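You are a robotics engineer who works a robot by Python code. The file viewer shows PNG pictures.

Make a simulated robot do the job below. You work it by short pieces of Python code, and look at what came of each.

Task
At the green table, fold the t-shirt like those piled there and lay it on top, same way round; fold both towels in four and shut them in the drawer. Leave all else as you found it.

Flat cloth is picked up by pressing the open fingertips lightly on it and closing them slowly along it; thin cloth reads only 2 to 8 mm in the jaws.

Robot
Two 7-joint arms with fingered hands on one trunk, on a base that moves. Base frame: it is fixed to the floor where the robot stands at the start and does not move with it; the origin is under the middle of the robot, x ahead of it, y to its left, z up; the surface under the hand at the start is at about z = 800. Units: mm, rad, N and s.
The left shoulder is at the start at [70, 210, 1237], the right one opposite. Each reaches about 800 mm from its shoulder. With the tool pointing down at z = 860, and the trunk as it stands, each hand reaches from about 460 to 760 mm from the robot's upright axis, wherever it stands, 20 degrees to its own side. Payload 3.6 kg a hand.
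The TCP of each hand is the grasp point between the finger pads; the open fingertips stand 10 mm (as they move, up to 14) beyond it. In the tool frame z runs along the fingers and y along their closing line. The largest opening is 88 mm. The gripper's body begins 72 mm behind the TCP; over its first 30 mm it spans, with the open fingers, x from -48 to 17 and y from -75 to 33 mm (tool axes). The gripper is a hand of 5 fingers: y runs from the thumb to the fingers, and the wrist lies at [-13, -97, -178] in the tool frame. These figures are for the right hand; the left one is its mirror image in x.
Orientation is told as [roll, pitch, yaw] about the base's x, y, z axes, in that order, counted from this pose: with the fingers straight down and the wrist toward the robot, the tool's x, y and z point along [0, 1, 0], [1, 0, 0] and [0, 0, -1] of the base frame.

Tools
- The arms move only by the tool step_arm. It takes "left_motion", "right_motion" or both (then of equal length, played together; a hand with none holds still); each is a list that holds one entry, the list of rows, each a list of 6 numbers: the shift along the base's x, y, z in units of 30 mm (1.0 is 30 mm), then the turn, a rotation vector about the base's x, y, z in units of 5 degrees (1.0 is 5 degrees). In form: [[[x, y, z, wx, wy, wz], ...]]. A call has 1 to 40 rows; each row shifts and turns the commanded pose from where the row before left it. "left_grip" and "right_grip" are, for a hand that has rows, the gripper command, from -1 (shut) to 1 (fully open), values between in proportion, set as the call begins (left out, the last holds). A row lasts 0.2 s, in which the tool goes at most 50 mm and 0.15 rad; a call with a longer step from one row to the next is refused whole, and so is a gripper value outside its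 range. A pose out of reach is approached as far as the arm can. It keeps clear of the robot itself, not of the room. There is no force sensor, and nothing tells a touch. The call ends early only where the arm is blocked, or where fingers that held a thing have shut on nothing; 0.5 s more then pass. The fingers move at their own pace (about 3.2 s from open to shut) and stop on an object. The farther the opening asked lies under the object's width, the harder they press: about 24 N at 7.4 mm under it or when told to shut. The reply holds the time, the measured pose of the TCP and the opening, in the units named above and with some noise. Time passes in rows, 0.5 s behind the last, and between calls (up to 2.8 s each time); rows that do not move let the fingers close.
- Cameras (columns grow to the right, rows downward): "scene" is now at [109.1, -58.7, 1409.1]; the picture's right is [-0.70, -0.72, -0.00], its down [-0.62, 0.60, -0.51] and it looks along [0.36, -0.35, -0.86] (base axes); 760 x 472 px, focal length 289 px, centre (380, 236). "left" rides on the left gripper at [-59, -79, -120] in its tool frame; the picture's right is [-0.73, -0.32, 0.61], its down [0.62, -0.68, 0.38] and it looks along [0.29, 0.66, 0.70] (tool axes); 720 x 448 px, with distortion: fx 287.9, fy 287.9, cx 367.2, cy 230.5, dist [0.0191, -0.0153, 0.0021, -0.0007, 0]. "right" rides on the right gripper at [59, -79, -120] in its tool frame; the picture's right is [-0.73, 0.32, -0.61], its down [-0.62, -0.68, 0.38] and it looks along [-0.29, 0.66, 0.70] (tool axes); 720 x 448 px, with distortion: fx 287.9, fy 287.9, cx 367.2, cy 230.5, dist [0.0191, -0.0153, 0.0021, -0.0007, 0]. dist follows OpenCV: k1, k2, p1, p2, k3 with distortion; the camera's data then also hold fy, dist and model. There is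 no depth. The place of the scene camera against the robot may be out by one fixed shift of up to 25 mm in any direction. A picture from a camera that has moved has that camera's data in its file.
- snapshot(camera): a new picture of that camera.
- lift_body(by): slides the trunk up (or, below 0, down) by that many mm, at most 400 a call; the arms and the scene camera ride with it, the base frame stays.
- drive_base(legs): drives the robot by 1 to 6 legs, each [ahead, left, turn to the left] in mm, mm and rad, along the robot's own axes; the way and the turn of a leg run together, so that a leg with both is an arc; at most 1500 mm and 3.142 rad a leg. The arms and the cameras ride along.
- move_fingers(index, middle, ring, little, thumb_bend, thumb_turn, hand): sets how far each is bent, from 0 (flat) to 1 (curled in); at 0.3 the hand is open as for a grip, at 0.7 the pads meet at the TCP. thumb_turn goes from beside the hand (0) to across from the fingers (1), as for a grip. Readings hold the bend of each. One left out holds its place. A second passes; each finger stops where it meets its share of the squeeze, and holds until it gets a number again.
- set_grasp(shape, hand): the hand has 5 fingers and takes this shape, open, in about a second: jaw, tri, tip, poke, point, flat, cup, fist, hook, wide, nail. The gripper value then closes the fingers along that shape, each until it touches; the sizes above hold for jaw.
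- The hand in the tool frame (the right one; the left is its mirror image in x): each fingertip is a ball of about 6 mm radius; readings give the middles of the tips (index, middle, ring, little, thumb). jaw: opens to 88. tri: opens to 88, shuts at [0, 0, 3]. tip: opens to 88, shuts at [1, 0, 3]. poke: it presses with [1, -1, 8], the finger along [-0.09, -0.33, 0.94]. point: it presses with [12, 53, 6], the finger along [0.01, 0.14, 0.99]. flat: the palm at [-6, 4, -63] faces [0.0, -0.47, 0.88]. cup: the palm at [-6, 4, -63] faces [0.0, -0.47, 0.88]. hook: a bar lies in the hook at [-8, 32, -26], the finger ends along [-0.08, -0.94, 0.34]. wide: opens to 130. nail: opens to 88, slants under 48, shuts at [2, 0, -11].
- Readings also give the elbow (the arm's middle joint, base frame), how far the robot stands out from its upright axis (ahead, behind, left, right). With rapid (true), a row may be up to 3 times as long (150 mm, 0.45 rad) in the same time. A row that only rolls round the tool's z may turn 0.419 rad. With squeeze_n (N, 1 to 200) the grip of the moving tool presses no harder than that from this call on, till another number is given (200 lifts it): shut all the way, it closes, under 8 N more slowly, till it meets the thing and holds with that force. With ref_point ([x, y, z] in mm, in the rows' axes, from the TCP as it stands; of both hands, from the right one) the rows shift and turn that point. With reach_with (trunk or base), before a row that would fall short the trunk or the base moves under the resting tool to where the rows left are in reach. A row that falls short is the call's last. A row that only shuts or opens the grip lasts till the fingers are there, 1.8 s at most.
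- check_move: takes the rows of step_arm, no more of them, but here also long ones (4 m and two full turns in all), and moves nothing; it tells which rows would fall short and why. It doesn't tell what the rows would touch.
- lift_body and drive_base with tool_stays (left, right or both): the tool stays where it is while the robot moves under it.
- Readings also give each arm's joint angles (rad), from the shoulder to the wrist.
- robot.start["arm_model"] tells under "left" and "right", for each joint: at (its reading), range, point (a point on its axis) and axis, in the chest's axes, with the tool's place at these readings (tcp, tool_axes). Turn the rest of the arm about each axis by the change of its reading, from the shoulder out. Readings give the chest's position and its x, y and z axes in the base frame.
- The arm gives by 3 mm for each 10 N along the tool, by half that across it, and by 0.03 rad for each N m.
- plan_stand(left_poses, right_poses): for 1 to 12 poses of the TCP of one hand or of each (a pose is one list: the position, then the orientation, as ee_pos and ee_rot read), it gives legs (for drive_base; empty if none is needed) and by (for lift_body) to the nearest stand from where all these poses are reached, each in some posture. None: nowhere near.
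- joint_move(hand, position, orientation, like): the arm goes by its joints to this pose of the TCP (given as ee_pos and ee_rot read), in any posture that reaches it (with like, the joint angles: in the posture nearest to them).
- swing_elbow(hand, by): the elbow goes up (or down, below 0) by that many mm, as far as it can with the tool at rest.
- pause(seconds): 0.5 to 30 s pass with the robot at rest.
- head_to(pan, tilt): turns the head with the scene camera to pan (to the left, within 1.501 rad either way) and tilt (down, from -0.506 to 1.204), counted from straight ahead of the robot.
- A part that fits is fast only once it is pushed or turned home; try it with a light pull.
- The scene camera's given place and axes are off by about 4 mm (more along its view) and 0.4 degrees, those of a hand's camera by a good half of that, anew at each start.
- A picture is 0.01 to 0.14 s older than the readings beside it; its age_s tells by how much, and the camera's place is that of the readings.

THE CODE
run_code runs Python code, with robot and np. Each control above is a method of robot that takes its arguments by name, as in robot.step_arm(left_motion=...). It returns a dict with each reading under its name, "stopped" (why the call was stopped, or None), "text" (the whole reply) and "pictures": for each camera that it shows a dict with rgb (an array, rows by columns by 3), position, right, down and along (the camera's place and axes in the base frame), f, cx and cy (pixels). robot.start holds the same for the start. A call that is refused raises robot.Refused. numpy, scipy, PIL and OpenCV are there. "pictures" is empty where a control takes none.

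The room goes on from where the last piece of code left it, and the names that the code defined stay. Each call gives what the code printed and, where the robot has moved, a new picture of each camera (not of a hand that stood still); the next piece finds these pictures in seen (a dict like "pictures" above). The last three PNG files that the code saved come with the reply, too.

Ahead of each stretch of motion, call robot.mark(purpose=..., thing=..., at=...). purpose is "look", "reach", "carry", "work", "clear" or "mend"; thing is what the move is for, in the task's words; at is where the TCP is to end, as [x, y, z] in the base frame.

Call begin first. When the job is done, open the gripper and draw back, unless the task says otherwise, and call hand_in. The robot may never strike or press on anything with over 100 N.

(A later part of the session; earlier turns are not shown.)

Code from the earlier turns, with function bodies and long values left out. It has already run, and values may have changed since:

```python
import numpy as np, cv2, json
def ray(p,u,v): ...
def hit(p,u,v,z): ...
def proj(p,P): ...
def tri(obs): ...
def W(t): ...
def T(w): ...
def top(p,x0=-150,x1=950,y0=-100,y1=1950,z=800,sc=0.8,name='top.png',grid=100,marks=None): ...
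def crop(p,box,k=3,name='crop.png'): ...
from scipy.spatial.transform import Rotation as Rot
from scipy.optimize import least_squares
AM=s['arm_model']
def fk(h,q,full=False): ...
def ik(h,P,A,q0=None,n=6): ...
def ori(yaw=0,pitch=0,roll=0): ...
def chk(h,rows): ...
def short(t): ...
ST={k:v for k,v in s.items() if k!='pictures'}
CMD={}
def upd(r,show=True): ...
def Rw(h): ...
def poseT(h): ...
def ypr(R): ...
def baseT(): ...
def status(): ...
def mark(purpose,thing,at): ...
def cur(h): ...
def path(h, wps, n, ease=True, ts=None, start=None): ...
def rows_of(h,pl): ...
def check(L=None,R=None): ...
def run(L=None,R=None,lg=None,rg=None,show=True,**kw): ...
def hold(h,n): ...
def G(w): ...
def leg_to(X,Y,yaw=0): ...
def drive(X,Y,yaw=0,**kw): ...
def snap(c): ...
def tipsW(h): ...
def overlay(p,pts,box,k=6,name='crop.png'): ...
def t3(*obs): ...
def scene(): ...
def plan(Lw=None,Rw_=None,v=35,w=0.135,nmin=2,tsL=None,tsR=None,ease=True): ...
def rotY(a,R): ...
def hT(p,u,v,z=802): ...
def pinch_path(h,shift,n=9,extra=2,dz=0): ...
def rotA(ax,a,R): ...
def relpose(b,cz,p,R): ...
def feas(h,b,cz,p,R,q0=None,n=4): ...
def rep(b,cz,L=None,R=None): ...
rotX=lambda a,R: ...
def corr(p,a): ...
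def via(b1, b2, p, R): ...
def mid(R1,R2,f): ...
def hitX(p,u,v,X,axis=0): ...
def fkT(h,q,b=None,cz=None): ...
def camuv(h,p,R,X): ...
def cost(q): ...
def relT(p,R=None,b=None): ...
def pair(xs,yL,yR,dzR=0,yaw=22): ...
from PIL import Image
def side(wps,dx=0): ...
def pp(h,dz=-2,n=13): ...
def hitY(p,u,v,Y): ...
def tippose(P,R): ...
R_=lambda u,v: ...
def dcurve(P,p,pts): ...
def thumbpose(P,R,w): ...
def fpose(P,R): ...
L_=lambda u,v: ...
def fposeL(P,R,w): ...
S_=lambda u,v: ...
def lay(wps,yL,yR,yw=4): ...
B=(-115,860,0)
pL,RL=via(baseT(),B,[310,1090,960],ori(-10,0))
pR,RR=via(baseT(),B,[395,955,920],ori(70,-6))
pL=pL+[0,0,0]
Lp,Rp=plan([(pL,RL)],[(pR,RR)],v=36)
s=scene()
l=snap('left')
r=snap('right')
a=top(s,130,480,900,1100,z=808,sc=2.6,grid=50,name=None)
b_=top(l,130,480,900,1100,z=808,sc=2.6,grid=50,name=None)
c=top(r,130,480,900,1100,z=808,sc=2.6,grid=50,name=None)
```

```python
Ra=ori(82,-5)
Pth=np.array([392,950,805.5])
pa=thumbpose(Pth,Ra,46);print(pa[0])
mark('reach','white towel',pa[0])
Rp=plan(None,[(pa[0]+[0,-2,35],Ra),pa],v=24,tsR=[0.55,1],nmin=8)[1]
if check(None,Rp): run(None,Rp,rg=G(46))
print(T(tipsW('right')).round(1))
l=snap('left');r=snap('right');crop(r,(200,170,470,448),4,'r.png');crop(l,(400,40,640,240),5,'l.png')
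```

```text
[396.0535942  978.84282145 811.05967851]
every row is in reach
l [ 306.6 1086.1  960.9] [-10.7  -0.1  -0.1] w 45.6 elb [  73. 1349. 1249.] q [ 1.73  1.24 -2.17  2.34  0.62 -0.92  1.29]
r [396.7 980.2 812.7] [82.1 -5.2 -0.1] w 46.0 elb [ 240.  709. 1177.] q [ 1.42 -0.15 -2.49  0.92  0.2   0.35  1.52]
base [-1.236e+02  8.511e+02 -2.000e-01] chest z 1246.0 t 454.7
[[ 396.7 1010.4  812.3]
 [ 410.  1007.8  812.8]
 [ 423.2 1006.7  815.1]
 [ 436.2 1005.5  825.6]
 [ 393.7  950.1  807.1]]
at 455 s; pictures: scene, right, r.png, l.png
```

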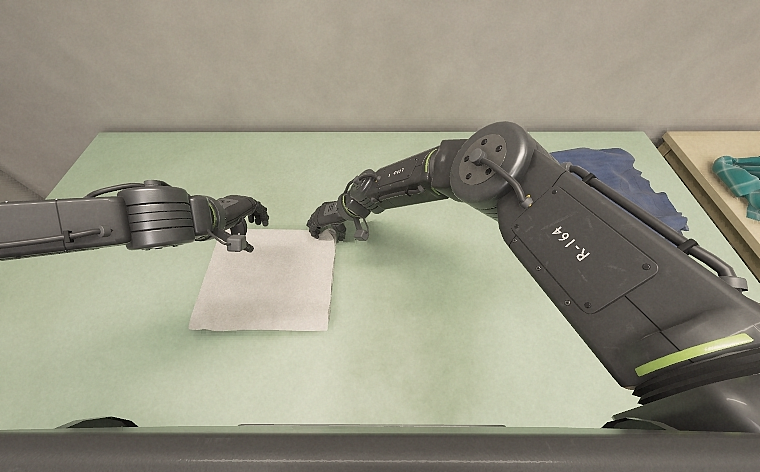

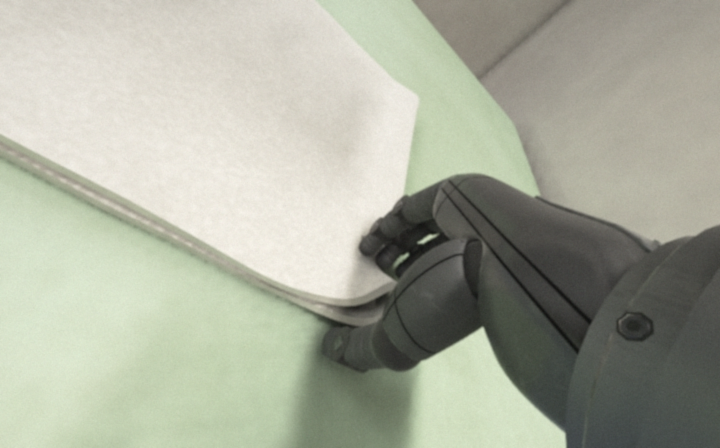

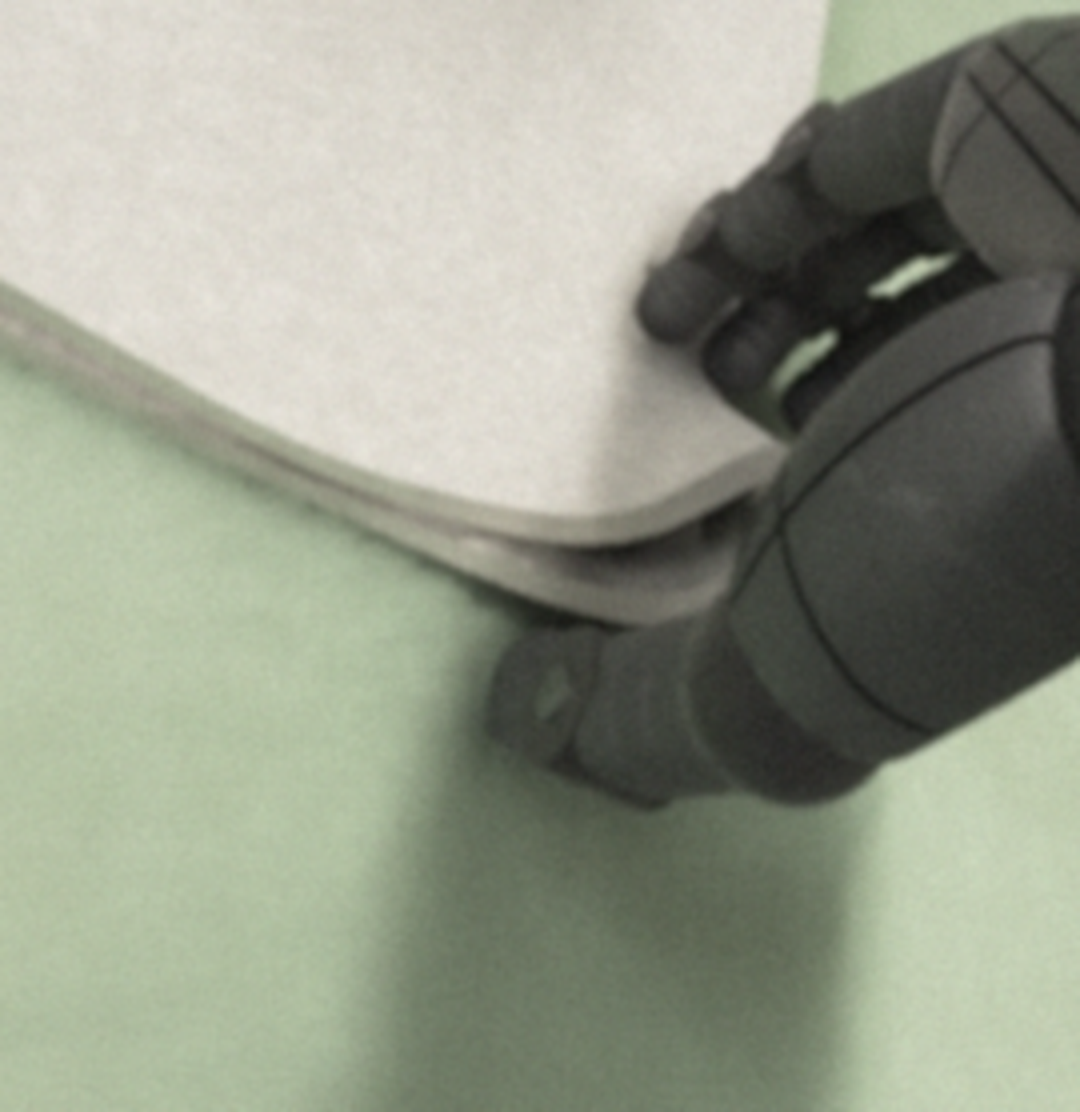

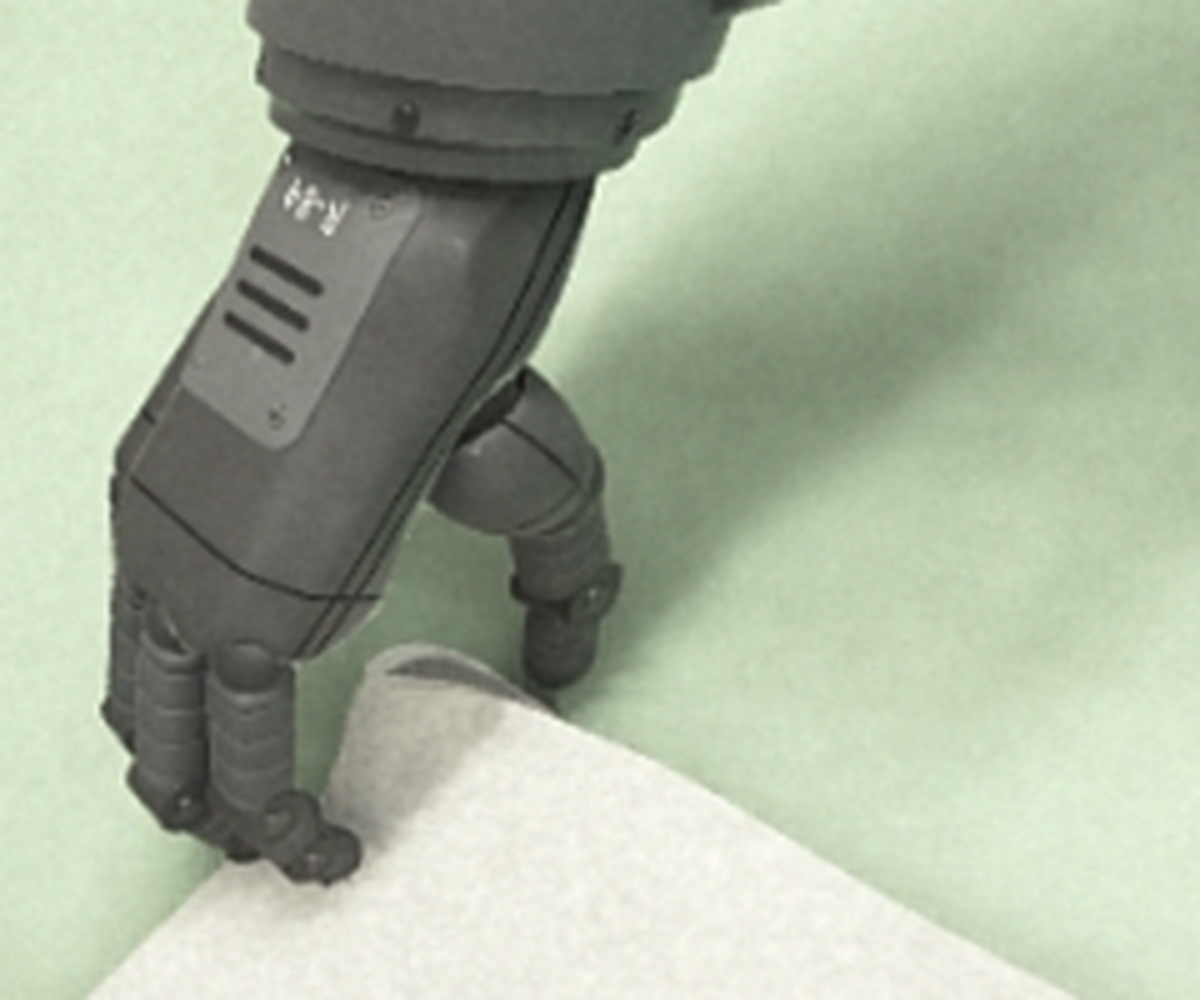

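```python
Pf=T(tipsW('right')[:2].mean(0))
def fposeR(P,R,w): return (np.array(P,float)-R@np.array([-1.9,w/2+6,3.3]),R)
mark('work','white towel',Pf)
ws=[42,37,31,26,20,15,10,6,5,5,5];ps=[-5,-5,-5,-4,-1,3,7,10,10,10,10];dz=[-.5,-.5,-.5,-.5,0,0,1,2,3,4,5]
Rp=[fposeR(Pf+[0,0,d],ori(82,p),w) for w,p,d in zip(ws,ps,dz)]
if check(None,Rp): run(None,Rp,rg=-1)
print(T(tipsW('right')).round(1))
l=snap('left');r=snap('right');crop(r,(200,170,470,448),4,'r.png');crop(l,(400,40,640,240),5,'l.png')
```

```text
every row is in reach
l [ 307.3 1086.3  960.8] [-10.7   0.   -0.1] w 45.6 elb [  73. 1349. 1249.] q [ 1.73  1.24 -2.17  2.34  0.62 -0.92  1.29]
r [ 400.8 1002.1  821.6] [82.3  9.8  0.1] w 0.0 elb [ 220.  766. 1171.] q [ 1.38 -0.34 -2.5   0.64 -0.43  0.59  2.2 ]
base [-1.236e+02  8.511e+02 -2.000e-01] chest z 1246.4 t 458.1
[[ 395.1 1004.7  818.9]
 [ 410.6 1003.9  816.8]
 [ 423.1  997.9  821.8]
 [ 436.9  998.8  830.8]
 [ 398.4  989.5  820.7]]
at 458 s; pictures: scene, right, r.png, l.png
```

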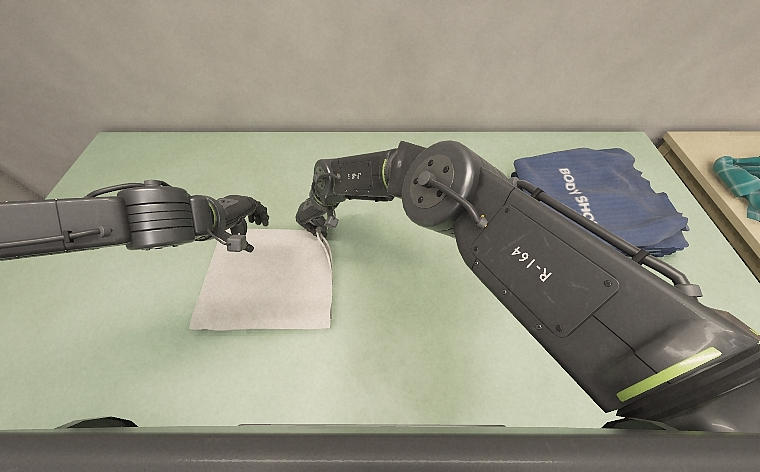

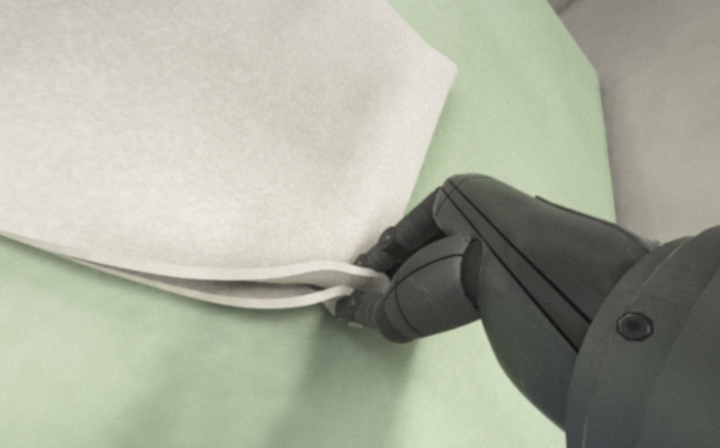

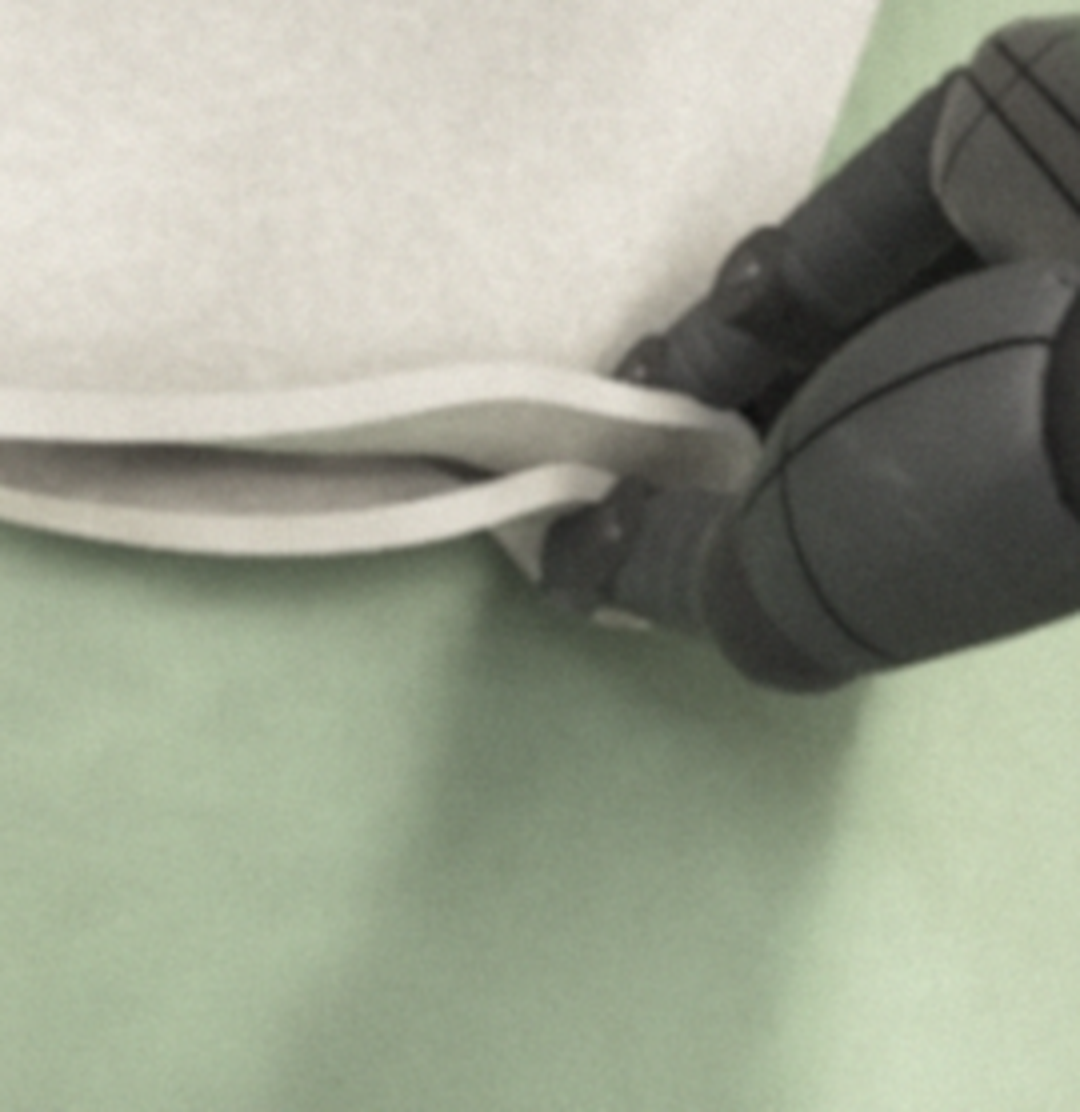

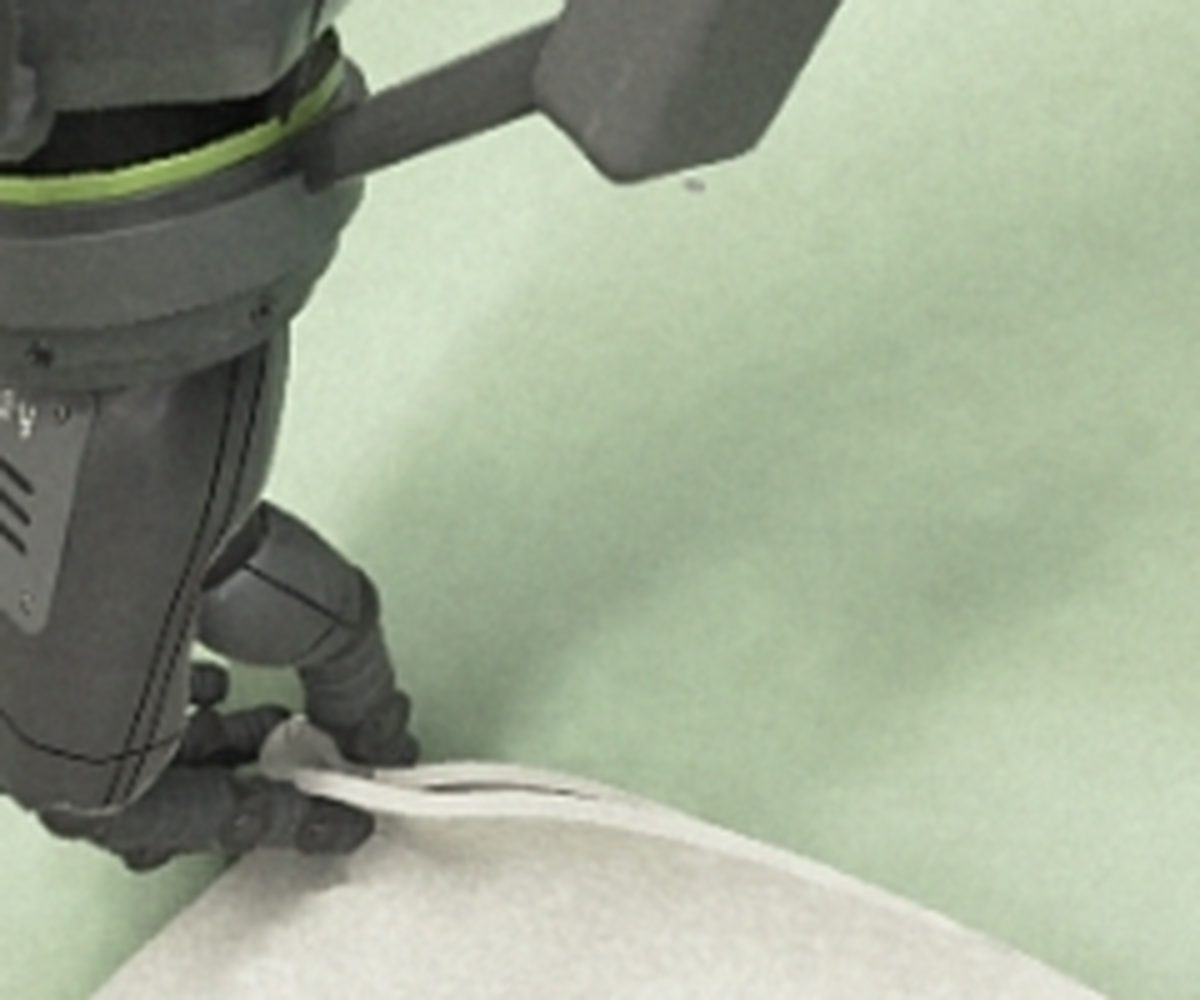

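```python
mark('work','white towel',[415,815,925])
Rp=plan(None,[([402,965,845],ori(78,0)),([405,885,875],ori(66,-8)),([410,815,925],ori(55,-10))],v=24)[1]
if check(None,Rp): run(None,Rp)
l=snap('left');r=snap('right');s=scene();crop(s,(220,170,460,350),5,'s.png');top(s,100,500,750,1250,z=808,sc=2,grid=50);
```

```text
every row is in reach
l [ 307.4 1086.1  960.7] [-10.7   0.   -0.1] w 45.6 elb [  72. 1349. 1249.] q [ 1.73  1.24 -2.17  2.34  0.62 -0.92  1.29]
r [409.9 815.1 924.9] [54.9 -9.9  0.1] w 0.0 elb [ 230.  538. 1297.] q [ 1.83  0.41 -2.5   1.72 -0.44 -0.13  2.31]
base [-1.236e+02  8.511e+02 -2.000e-01] chest z 1246.4 t 461.2
at 461 s; pictures: scene, right, s.png, top.png
```

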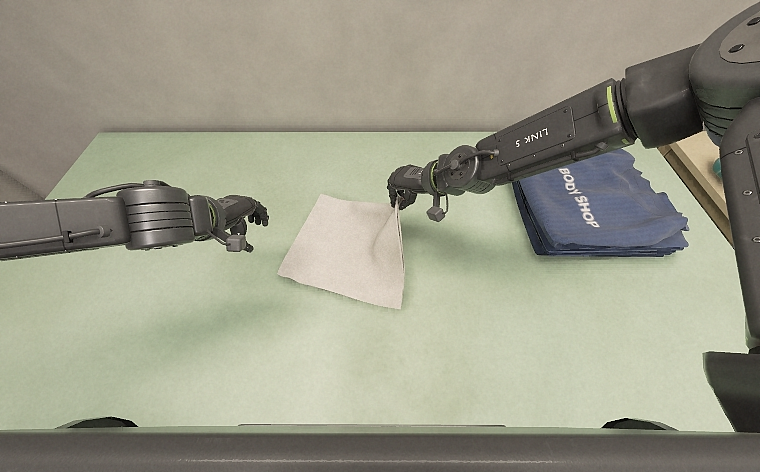

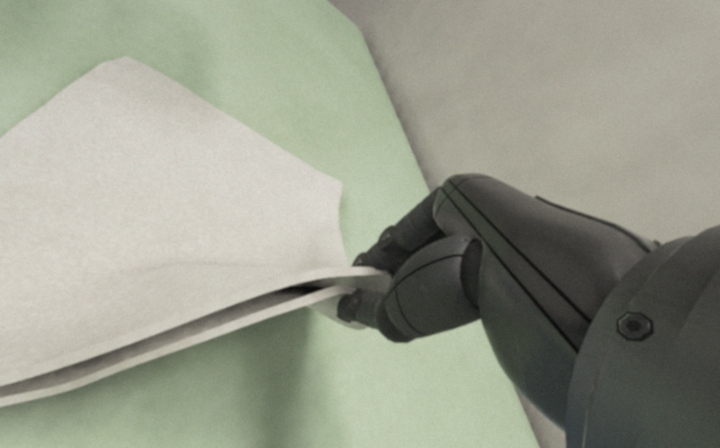

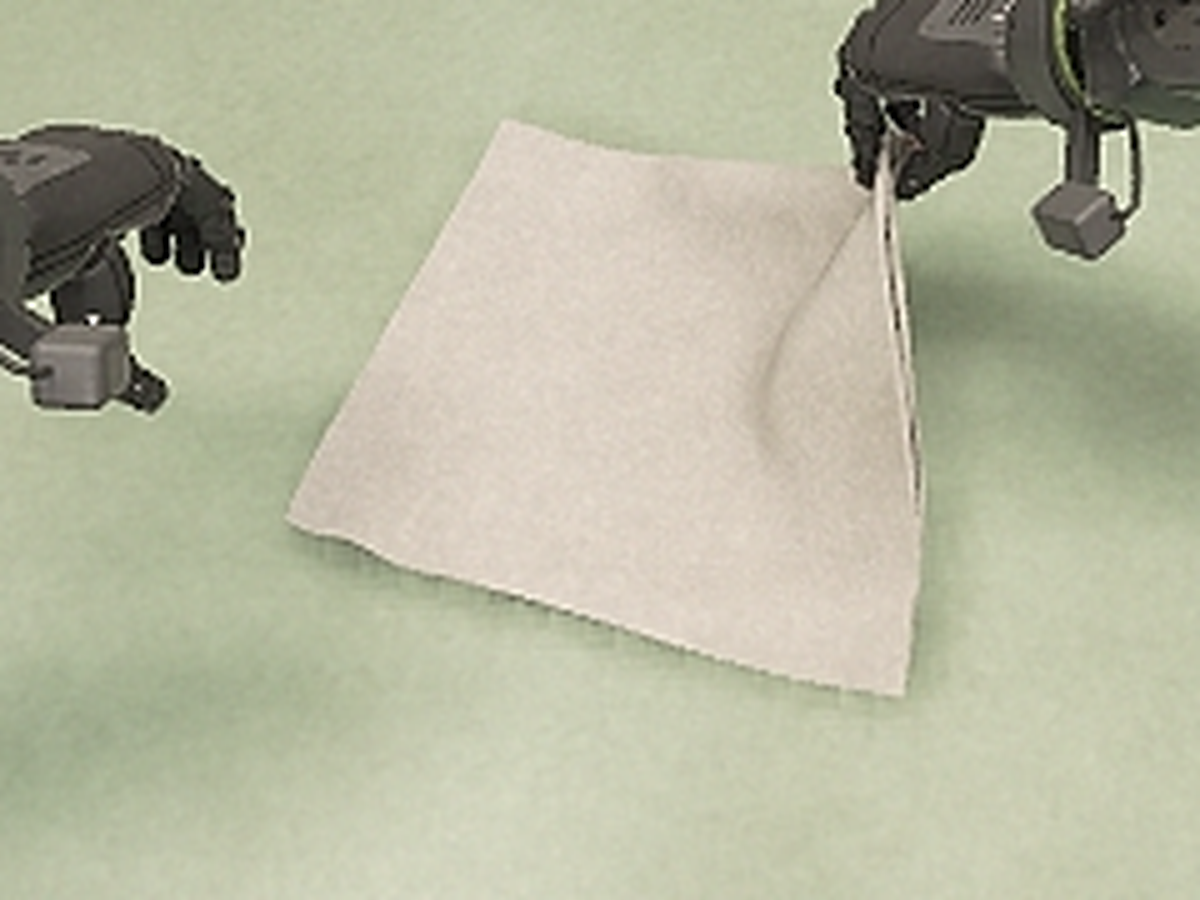

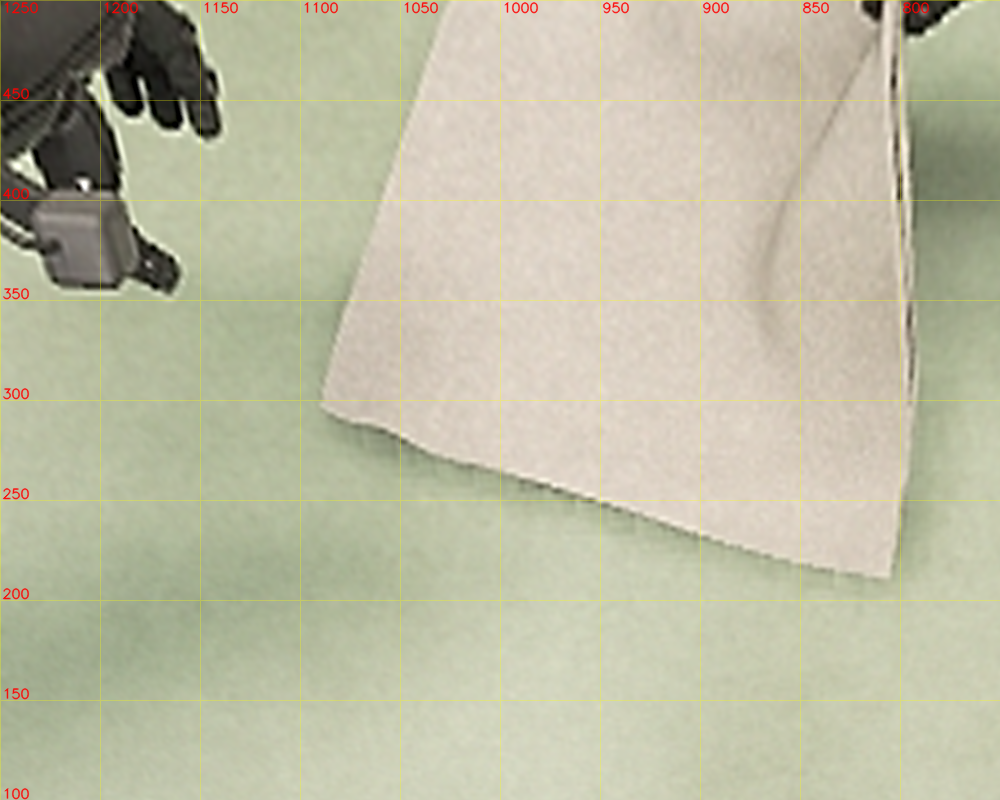

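```python
qL=ST['left_joint angles']
for b in [(-124,851,0),(-230,760,0),(-260,740,0),(-240,720,10)]:
    print(b)
    for yw,p,ro in ((45,-15,-15),(60,-15,-15),(60,-15,-25),(45,5,-15)):
        e,q,d,ez=feas('left',b,1246,[262,830,817],ori(yw,p,ro),q0=qL,n=1);print('  ',yw,p,ro,'err %.0f d %.0f ez %.0f'%(e,d,ez),q.round(2))
    rep(b,1246,R=([410,815,925],ori(55,-10)))
Image.fromarray(l['rgb']).resize((1440,896)).save('l.png')
```

```text
(-124, 851, 0)
   45 -15 -15 err 0 d 448 ez 951 [-0.17 -0.21 -0.8   1.65 -1.17 -1.4   1.62]
   60 -15 -15 err 14 d 470 ez 971 [-0.23 -0.39 -0.65  1.54 -1.38 -1.4   1.77]
   60 -15 -25 err 0 d 465 ez 960 [-0.21 -0.29 -0.75  1.56 -1.33 -1.4   1.93]
   45 5 -15 err 15 d 423 ez 1173 [ 1.39 -0.01 -2.27  1.77  0.81 -1.4   2.99]
r [410 815 925] err 0 d 439 elbz 1071 [ 0.8   0.6  -1.04  1.7   1.02 -0.85 -0.08]
(-230, 760, 0)
   45 -15 -15 err 0 d 453 ez 945 [ 0.14  0.05 -0.73  1.63 -0.77 -1.4   1.59]
   60 -15 -15 err 0 d 481 ez 955 [ 0.08 -0.24 -0.49  1.48 -1.08 -1.4   1.64]
   60 -15 -25 err 0 d 466 ez 944 [ 0.1  -0.05 -0.67  1.56 -0.94 -1.4   1.85]
   45 5 -15 err 0 d 441 ez 1116 [ 1.14  0.42 -1.87  1.69  0.5  -1.4   2.48]
r [410 815 925] err 0 d 556 elbz 1110 [ 1.07  0.16 -1.16  0.97  1.25 -0.74 -0.35]
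(-260, 740, 0)
   45 -15 -15 err 0 d 464 ez 1185 [ 1.45  0.07 -2.47  1.57  0.64 -1.4   2.91]
   60 -15 -15 err 0 d 491 ez 956 [ 0.18 -0.18 -0.48  1.42 -0.98 -1.4   1.64]
   60 -15 -25 err 0 d 476 ez 949 [ 0.2   0.02 -0.69  1.51 -0.83 -1.4   1.88]
   45 5 -15 err 0 d 457 ez 1122 [ 1.16  0.45 -1.85  1.61  0.52 -1.32  2.41]
r [410 815 925] err 0 d 589 elbz 1133 [ 1.15 -0.04 -1.14  0.59  1.41 -0.72 -0.61]
(-240, 720, 10)
   45 -15 -15 err 0 d 473 ez 964 [ 0.36  0.12 -0.98  1.52 -0.55 -1.4   1.68]
   60 -15 -15 err 0 d 499 ez 959 [ 0.21 -0.18 -0.67  1.38 -0.92 -1.4   1.65]
   60 -15 -25 err 0 d 484 ez 955 [ 0.27  0.02 -0.88  1.46 -0.76 -1.4   1.9 ]
   45 5 -15 err 0 d 467 ez 1116 [ 1.15  0.3  -1.86  1.55  0.51 -1.29  2.32]
r [410 815 925] err 0 d 540 elbz 1103 [ 1.03  0.31 -1.11  1.1   1.13 -0.74 -0.17]
at 461 s; pictures: l.png
```

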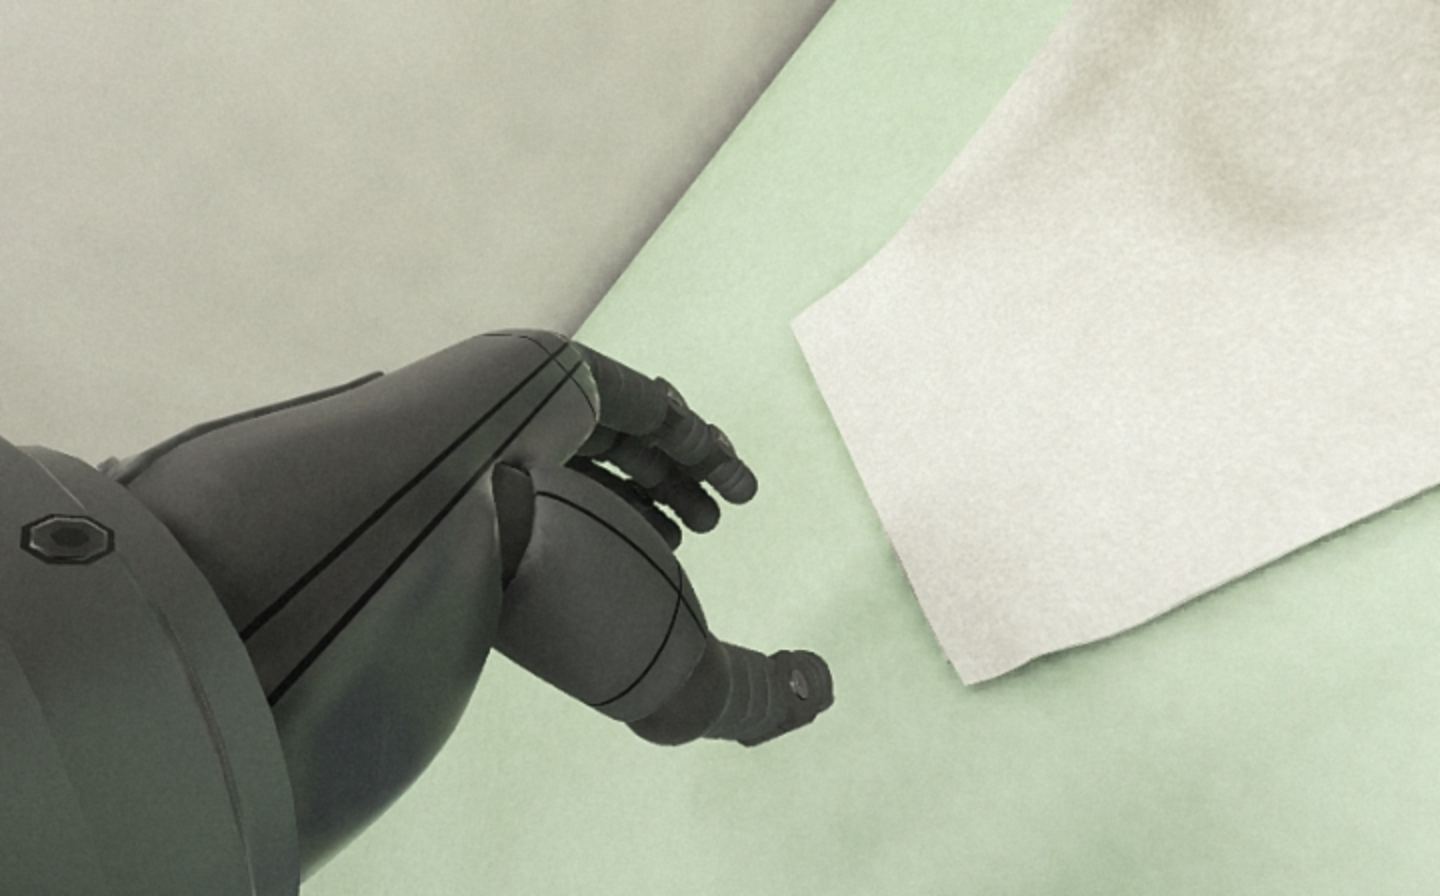

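```python
def scan(h,b,cz,p,R):
    P,A=relpose(b,cz,p,R);m=AM[h];lo,hi=np.array(m['range']).T;out=[]
    for q3 in np.arange(-2.4,0.6,0.3):
        best=None
        for q0 in ([0.8,0.4,q3,1.6,0.5,-1.0,2.0],[0.2,0.0,q3,1.6,-0.8,-1.0,1.5]):
            def f(q):
                pp_,a=fk(h,q);return np.r_[pp_-P,300*Rot.from_matrix(a@A.T).as_rotvec(),100*(q[2]-q3)]
            r_=least_squares(f,q0,max_nfev=40)
            if best is None or r_.cost<best.cost-1e-3:best=r_
        q=best.x;mg=np.minimum(q-lo,hi-q).min();out.append('%.1f:m%.2f(q6 %.2f,ez %.0f)'%(q3,mg,q[5],fk(h,q,True)[2][3][2]+cz))
    print(' '.join(out))
for b in [(-124,851,0),(-230,750,0)]:
    for yw,p,ro in ((45,-15,-15),(45,-25,-25),(60,-20,-25),(30,-20,-20)):
        print(b,yw,p,ro);scan('left',b,1246,[262,830,817],ori(yw,p,ro))
```

```text
(-124, 851, 0) 45 -15 -15
-2.4:m-0.33(q6 -1.75,ez 1152) -2.1:m-0.54(q6 -1.95,ez 1080) -1.8:m-0.60(q6 -2.01,ez 1019) -1.5:m-0.54(q6 -1.95,ez 974) -1.2:m-0.37(q6 -1.78,ez 947) -0.9:m-0.11(q6 -1.52,ez 944) -0.6:m0.00(q6 -1.15,ez 978) -0.3:m-0.39(q6 -0.69,ez 1055) -0.0:m-0.79(q6 -0.35,ez 1139) 0.3:m-0.99(q6 -0.32,ez 1177)
(-124, 851, 0) 45 -25 -25
-2.4:m-0.56(q6 -1.98,ez 1102) -2.1:m-0.64(q6 -2.06,ez 1041) -1.8:m-0.58(q6 -1.99,ez 992) -1.5:m-0.42(q6 -1.84,ez 958) -1.2:m-0.20(q6 -1.61,ez 940) -0.9:m0.09(q6 -1.32,ez 944) -0.6:m0.06(q6 -0.96,ez 976) -0.3:m-0.29(q6 -0.58,ez 1040) -0.0:m-0.64(q6 0.40,ez 1108) 0.3:m-0.86(q6 0.48,ez 1147)
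(-124, 851, 0) 60 -20 -25
-2.4:m-0.50(q6 -1.91,ez 1124) -2.1:m-0.68(q6 -2.09,ez 1060) -1.8:m-0.71(q6 -2.13,ez 1006) -1.5:m-0.62(q6 -2.03,ez 968) -1.2:m-0.43(q6 -1.84,ez 947) -0.9:m-0.15(q6 -1.57,ez 949) -0.6:m-0.04(q6 -1.22,ez 982) -0.3:m-0.36(q6 -0.86,ez 1045) -0.0:m-1.66(q6 1.08,ez 1218) 0.3:m-0.88(q6 -0.59,ez 1149)
(-124, 851, 0) 30 -20 -20
-2.4:m-0.41(q6 -1.82,ez 1120) -2.1:m-0.46(q6 -1.88,ez 1054) -1.8:m-0.40(q6 -1.81,ez 1003) -1.5:m-0.26(q6 -1.68,ez 965) -1.2:m-0.06(q6 -1.48,ez 943) -0.9:m0.21(q6 -1.21,ez 939) -0.6:m0.15(q6 -0.84,ez 968) -0.3:m-0.26(q6 -0.38,ez 1037) -0.0:m-0.68(q6 0.09,ez 1119) 0.3:m-0.92(q6 0.34,ez 1161)
(-230, 750, 0) 45 -15 -15
-2.4:m-0.11(q6 -1.52,ez 1171) -2.1:m-0.24(q6 -1.65,ez 1118) -1.8:m-0.29(q6 -1.70,ez 1068) -1.5:m-0.28(q6 -1.70,ez 1023) -1.2:m-0.22(q6 -1.64,ez 985) -0.9:m-0.10(q6 -1.51,ez 955) -0.6:m0.10(q6 -1.31,ez 942) -0.3:m0.08(q6 -1.03,ez 956) -0.0:m-0.24(q6 -0.71,ez 999) 0.3:m-0.51(q6 -0.44,ez 1049)
(-230, 750, 0) 45 -25 -25
-2.4:m-0.29(q6 -1.71,ez 1133) -2.1:m-0.33(q6 -1.75,ez 1085) -1.8:m-0.30(q6 -1.71,ez 1041) -1.5:m-0.22(q6 -1.63,ez 1003) -1.2:m-0.09(q6 -1.50,ez 971) -0.9:m0.09(q6 -1.32,ez 947) -0.6:m0.34(q6 -1.07,ez 938) -0.3:m0.12(q6 -0.76,ez 953) -0.0:m-0.20(q6 -0.43,ez 993) 0.3:m-0.46(q6 -0.15,ez 1038)
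(-230, 750, 0) 60 -20 -25
-2.4:m-0.28(q6 -1.70,ez 1147) -2.1:m-0.41(q6 -1.82,ez 1097) -1.8:m-0.44(q6 -1.86,ez 1050) -1.5:m-0.41(q6 -1.82,ez 1008) -1.2:m-0.31(q6 -1.72,ez 974) -0.9:m-0.14(q6 -1.56,ez 950) -0.6:m0.09(q6 -1.32,ez 943) -0.3:m0.03(q6 -1.02,ez 962) -0.0:m-2.07(q6 1.06,ez 1220) 0.3:m-0.50(q6 -0.47,ez 1048)
(-230, 750, 0) 30 -20 -20
-2.4:m-0.09(q6 -1.50,ez 1151) -2.1:m-0.10(q6 -1.52,ez 1103) -1.8:m-0.07(q6 -1.48,ez 1059) -1.5:m-0.01(q6 -1.42,ez 1021) -1.2:m0.09(q6 -1.32,ez 986) -0.9:m0.23(q6 -1.19,ez 957) -0.6:m0.42(q6 -0.99,ez 939) -0.3:m0.23(q6 -0.74,ez 945) -0.0:m-0.12(q6 -0.47,ez 981) 0.3:m-0.42(q6 -0.31,ez 1029)
at 461 s; pictures: none, as the robot has not moved
```

```python
mark('reach','white towel',[255,815,880])
drive(-228,752,0,tool_stays='right')
upd(robot.swing_elbow(hand='left',by=-310));CMD.clear()
s=scene();l=snap('left');r=snap('right');crop(s,(240,140,460,320),5,'s.png')
```

```text
l [203.  989.4 960.5] [-10.5   0.   -0.1] w 45.6 elb [ -33. 1251. 1249.] q [ 1.73  1.24 -2.17  2.34  0.62 -0.92  1.29]
r [410.8 815.9 924.2] [55.2 -9.9 -0.1] w 0.0 elb [ 151.  549. 1239.] q [ 1.61  0.07 -2.34  1.02 -0.36  0.2   2.31]
base [-2.240e+02  7.569e+02 -1.000e-01] chest z 1246.4 t 464.9
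l [202.5 989.1 960.3] [-10.6   0.   -0.1] w 45.6 elb [-106. 1196. 1045.] q [ 0.11  0.86 -0.28  2.34  0.6  -1.41  0.56]
r [410.5 815.3 924.5] [55.2 -9.9 -0.1] w 0.0 elb [ 151.  549. 1239.] q [ 1.61  0.07 -2.34  1.02 -0.35  0.2   2.3 ]
base [-2.240e+02  7.569e+02 -1.000e-01] chest z 1246.4 t 467.2
at 467 s; pictures: scene, left, s.png
```

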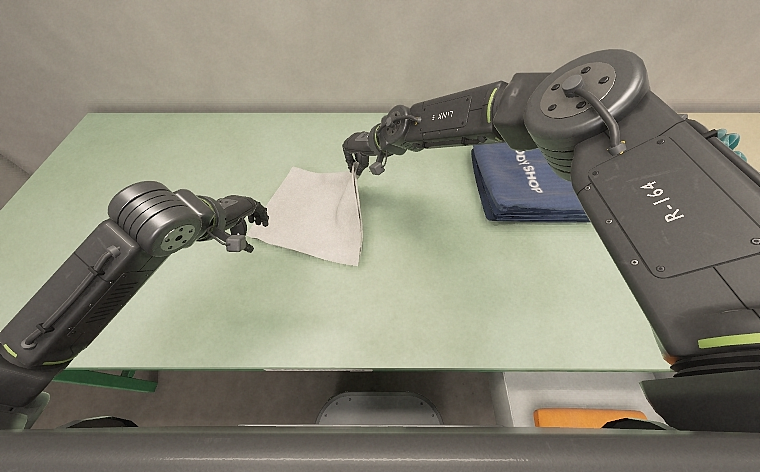

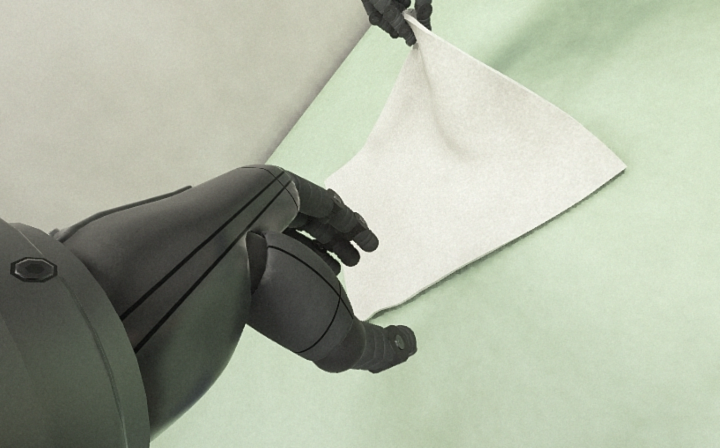

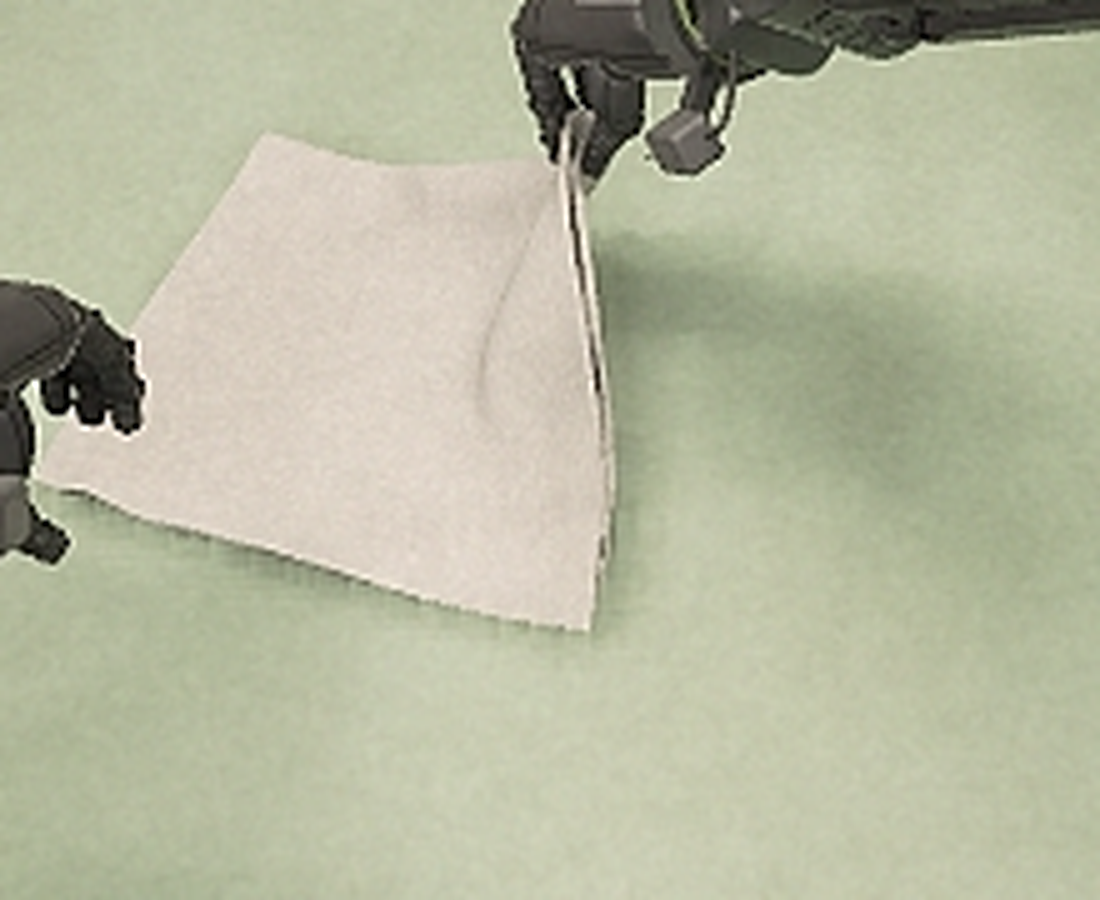

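```python
crop(l,(400,0,660,200),5,'l.png')
pS=np.array([(563,160),(572,260),(588,370),(603,460),(602,530),(590,630)])/5+[240,140]
g=l['rgb'].astype(int);sat=(g[...,1]-(g[...,0]+g[...,2])/2)
for u in (440,470,500,530,550,570,590,605,620):
    v=np.argmax(sat[5:200,u]<8)+5
    zs=np.arange(800,980);a=[dcurve(hT(l,u,v,z),s,pS) for z in zs];print(u,v,hT(l,u,v,zs[np.argmin(a)]).round(),round(min(a),1))
t3((l,627,166),(s,240+590/5,140+630/5))
Ra=ori(55,-14,-15)
pa=thumbpose([288,790,807],Ra,46)
Lp=plan([(pa[0]+[-35,20,75],ori(40,-14,-15)),pa],None,v=28)[0];print(pa[0],len(Lp));check(Lp,None)
```

```text
440 39 [370. 814. 921.] 0.1
470 57 [344. 810. 901.] 0.1
500 74 [321. 806. 881.] 0.1
530 93 [298. 801. 859.] 0.1
550 104 [283. 798. 847.] 0.0
570 119 [265. 798. 834.] 0.1
590 135 [247. 800. 823.] 0.1
605 147 [233. 802. 816.] 0.1
620 162 [220. 803. 805.] 0.1
[213.6 804.1 803.9] [0.7 0.7]
[303.37975949 813.31828456 816.94839702] 12
every row is in reach
at 467 s; pictures: scene, l.png
```

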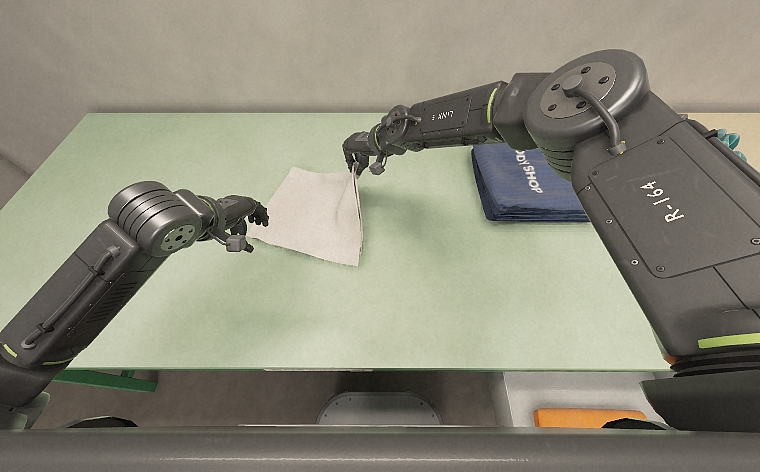

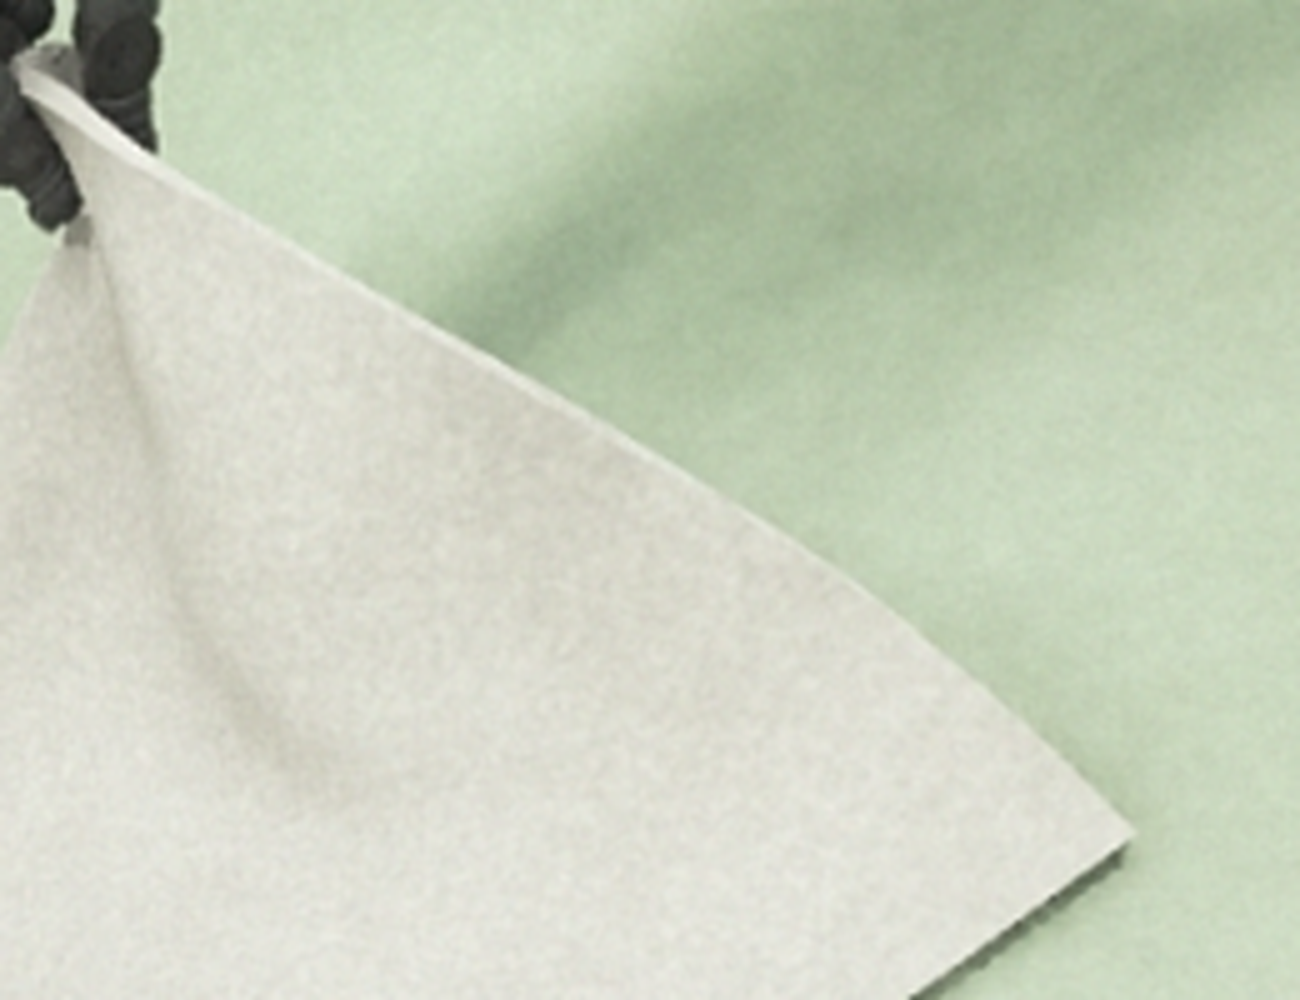

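```python
Ra=ori(62,-24,-15)
pa=thumbpose([255,783,807.5],Ra,40)
mark('reach','white towel',pa[0])
Lp=plan([(pa[0]+[-22,22,70],ori(50,-21,-15)),pa],None,v=28,w=0.12)[0];print(pa[0],len(Lp))
if check(Lp,None): run(Lp,None,lg=G(40))
print(T(tipsW('left')).round(1))
l=snap('left');r=snap('right');s=scene();crop(l,(250,100,600,448),3.4,'l.png')
```

```text
[265.12651046 803.69909222 820.92577249] 16
left hand would fall short: row 8, 9, 10, 11, 12, 14 (row 8: joint 3, 6 at its end (1 is at the shoulder); short by 15.0 mm and 0.087 rad; the last pose is in reach with the trunk moved by -350.0 mm; with reach_with the robot looks for a place from which the rows are in reach)
[[ 229.8  978.4  956.4]
 [ 232.3  992.8  958.2]
 [ 236.  1006.5  958.9]
 [ 240.  1019.1  970.4]
 [ 173.2  994.2  958.2]]
at 467 s; pictures: scene, l.png
```

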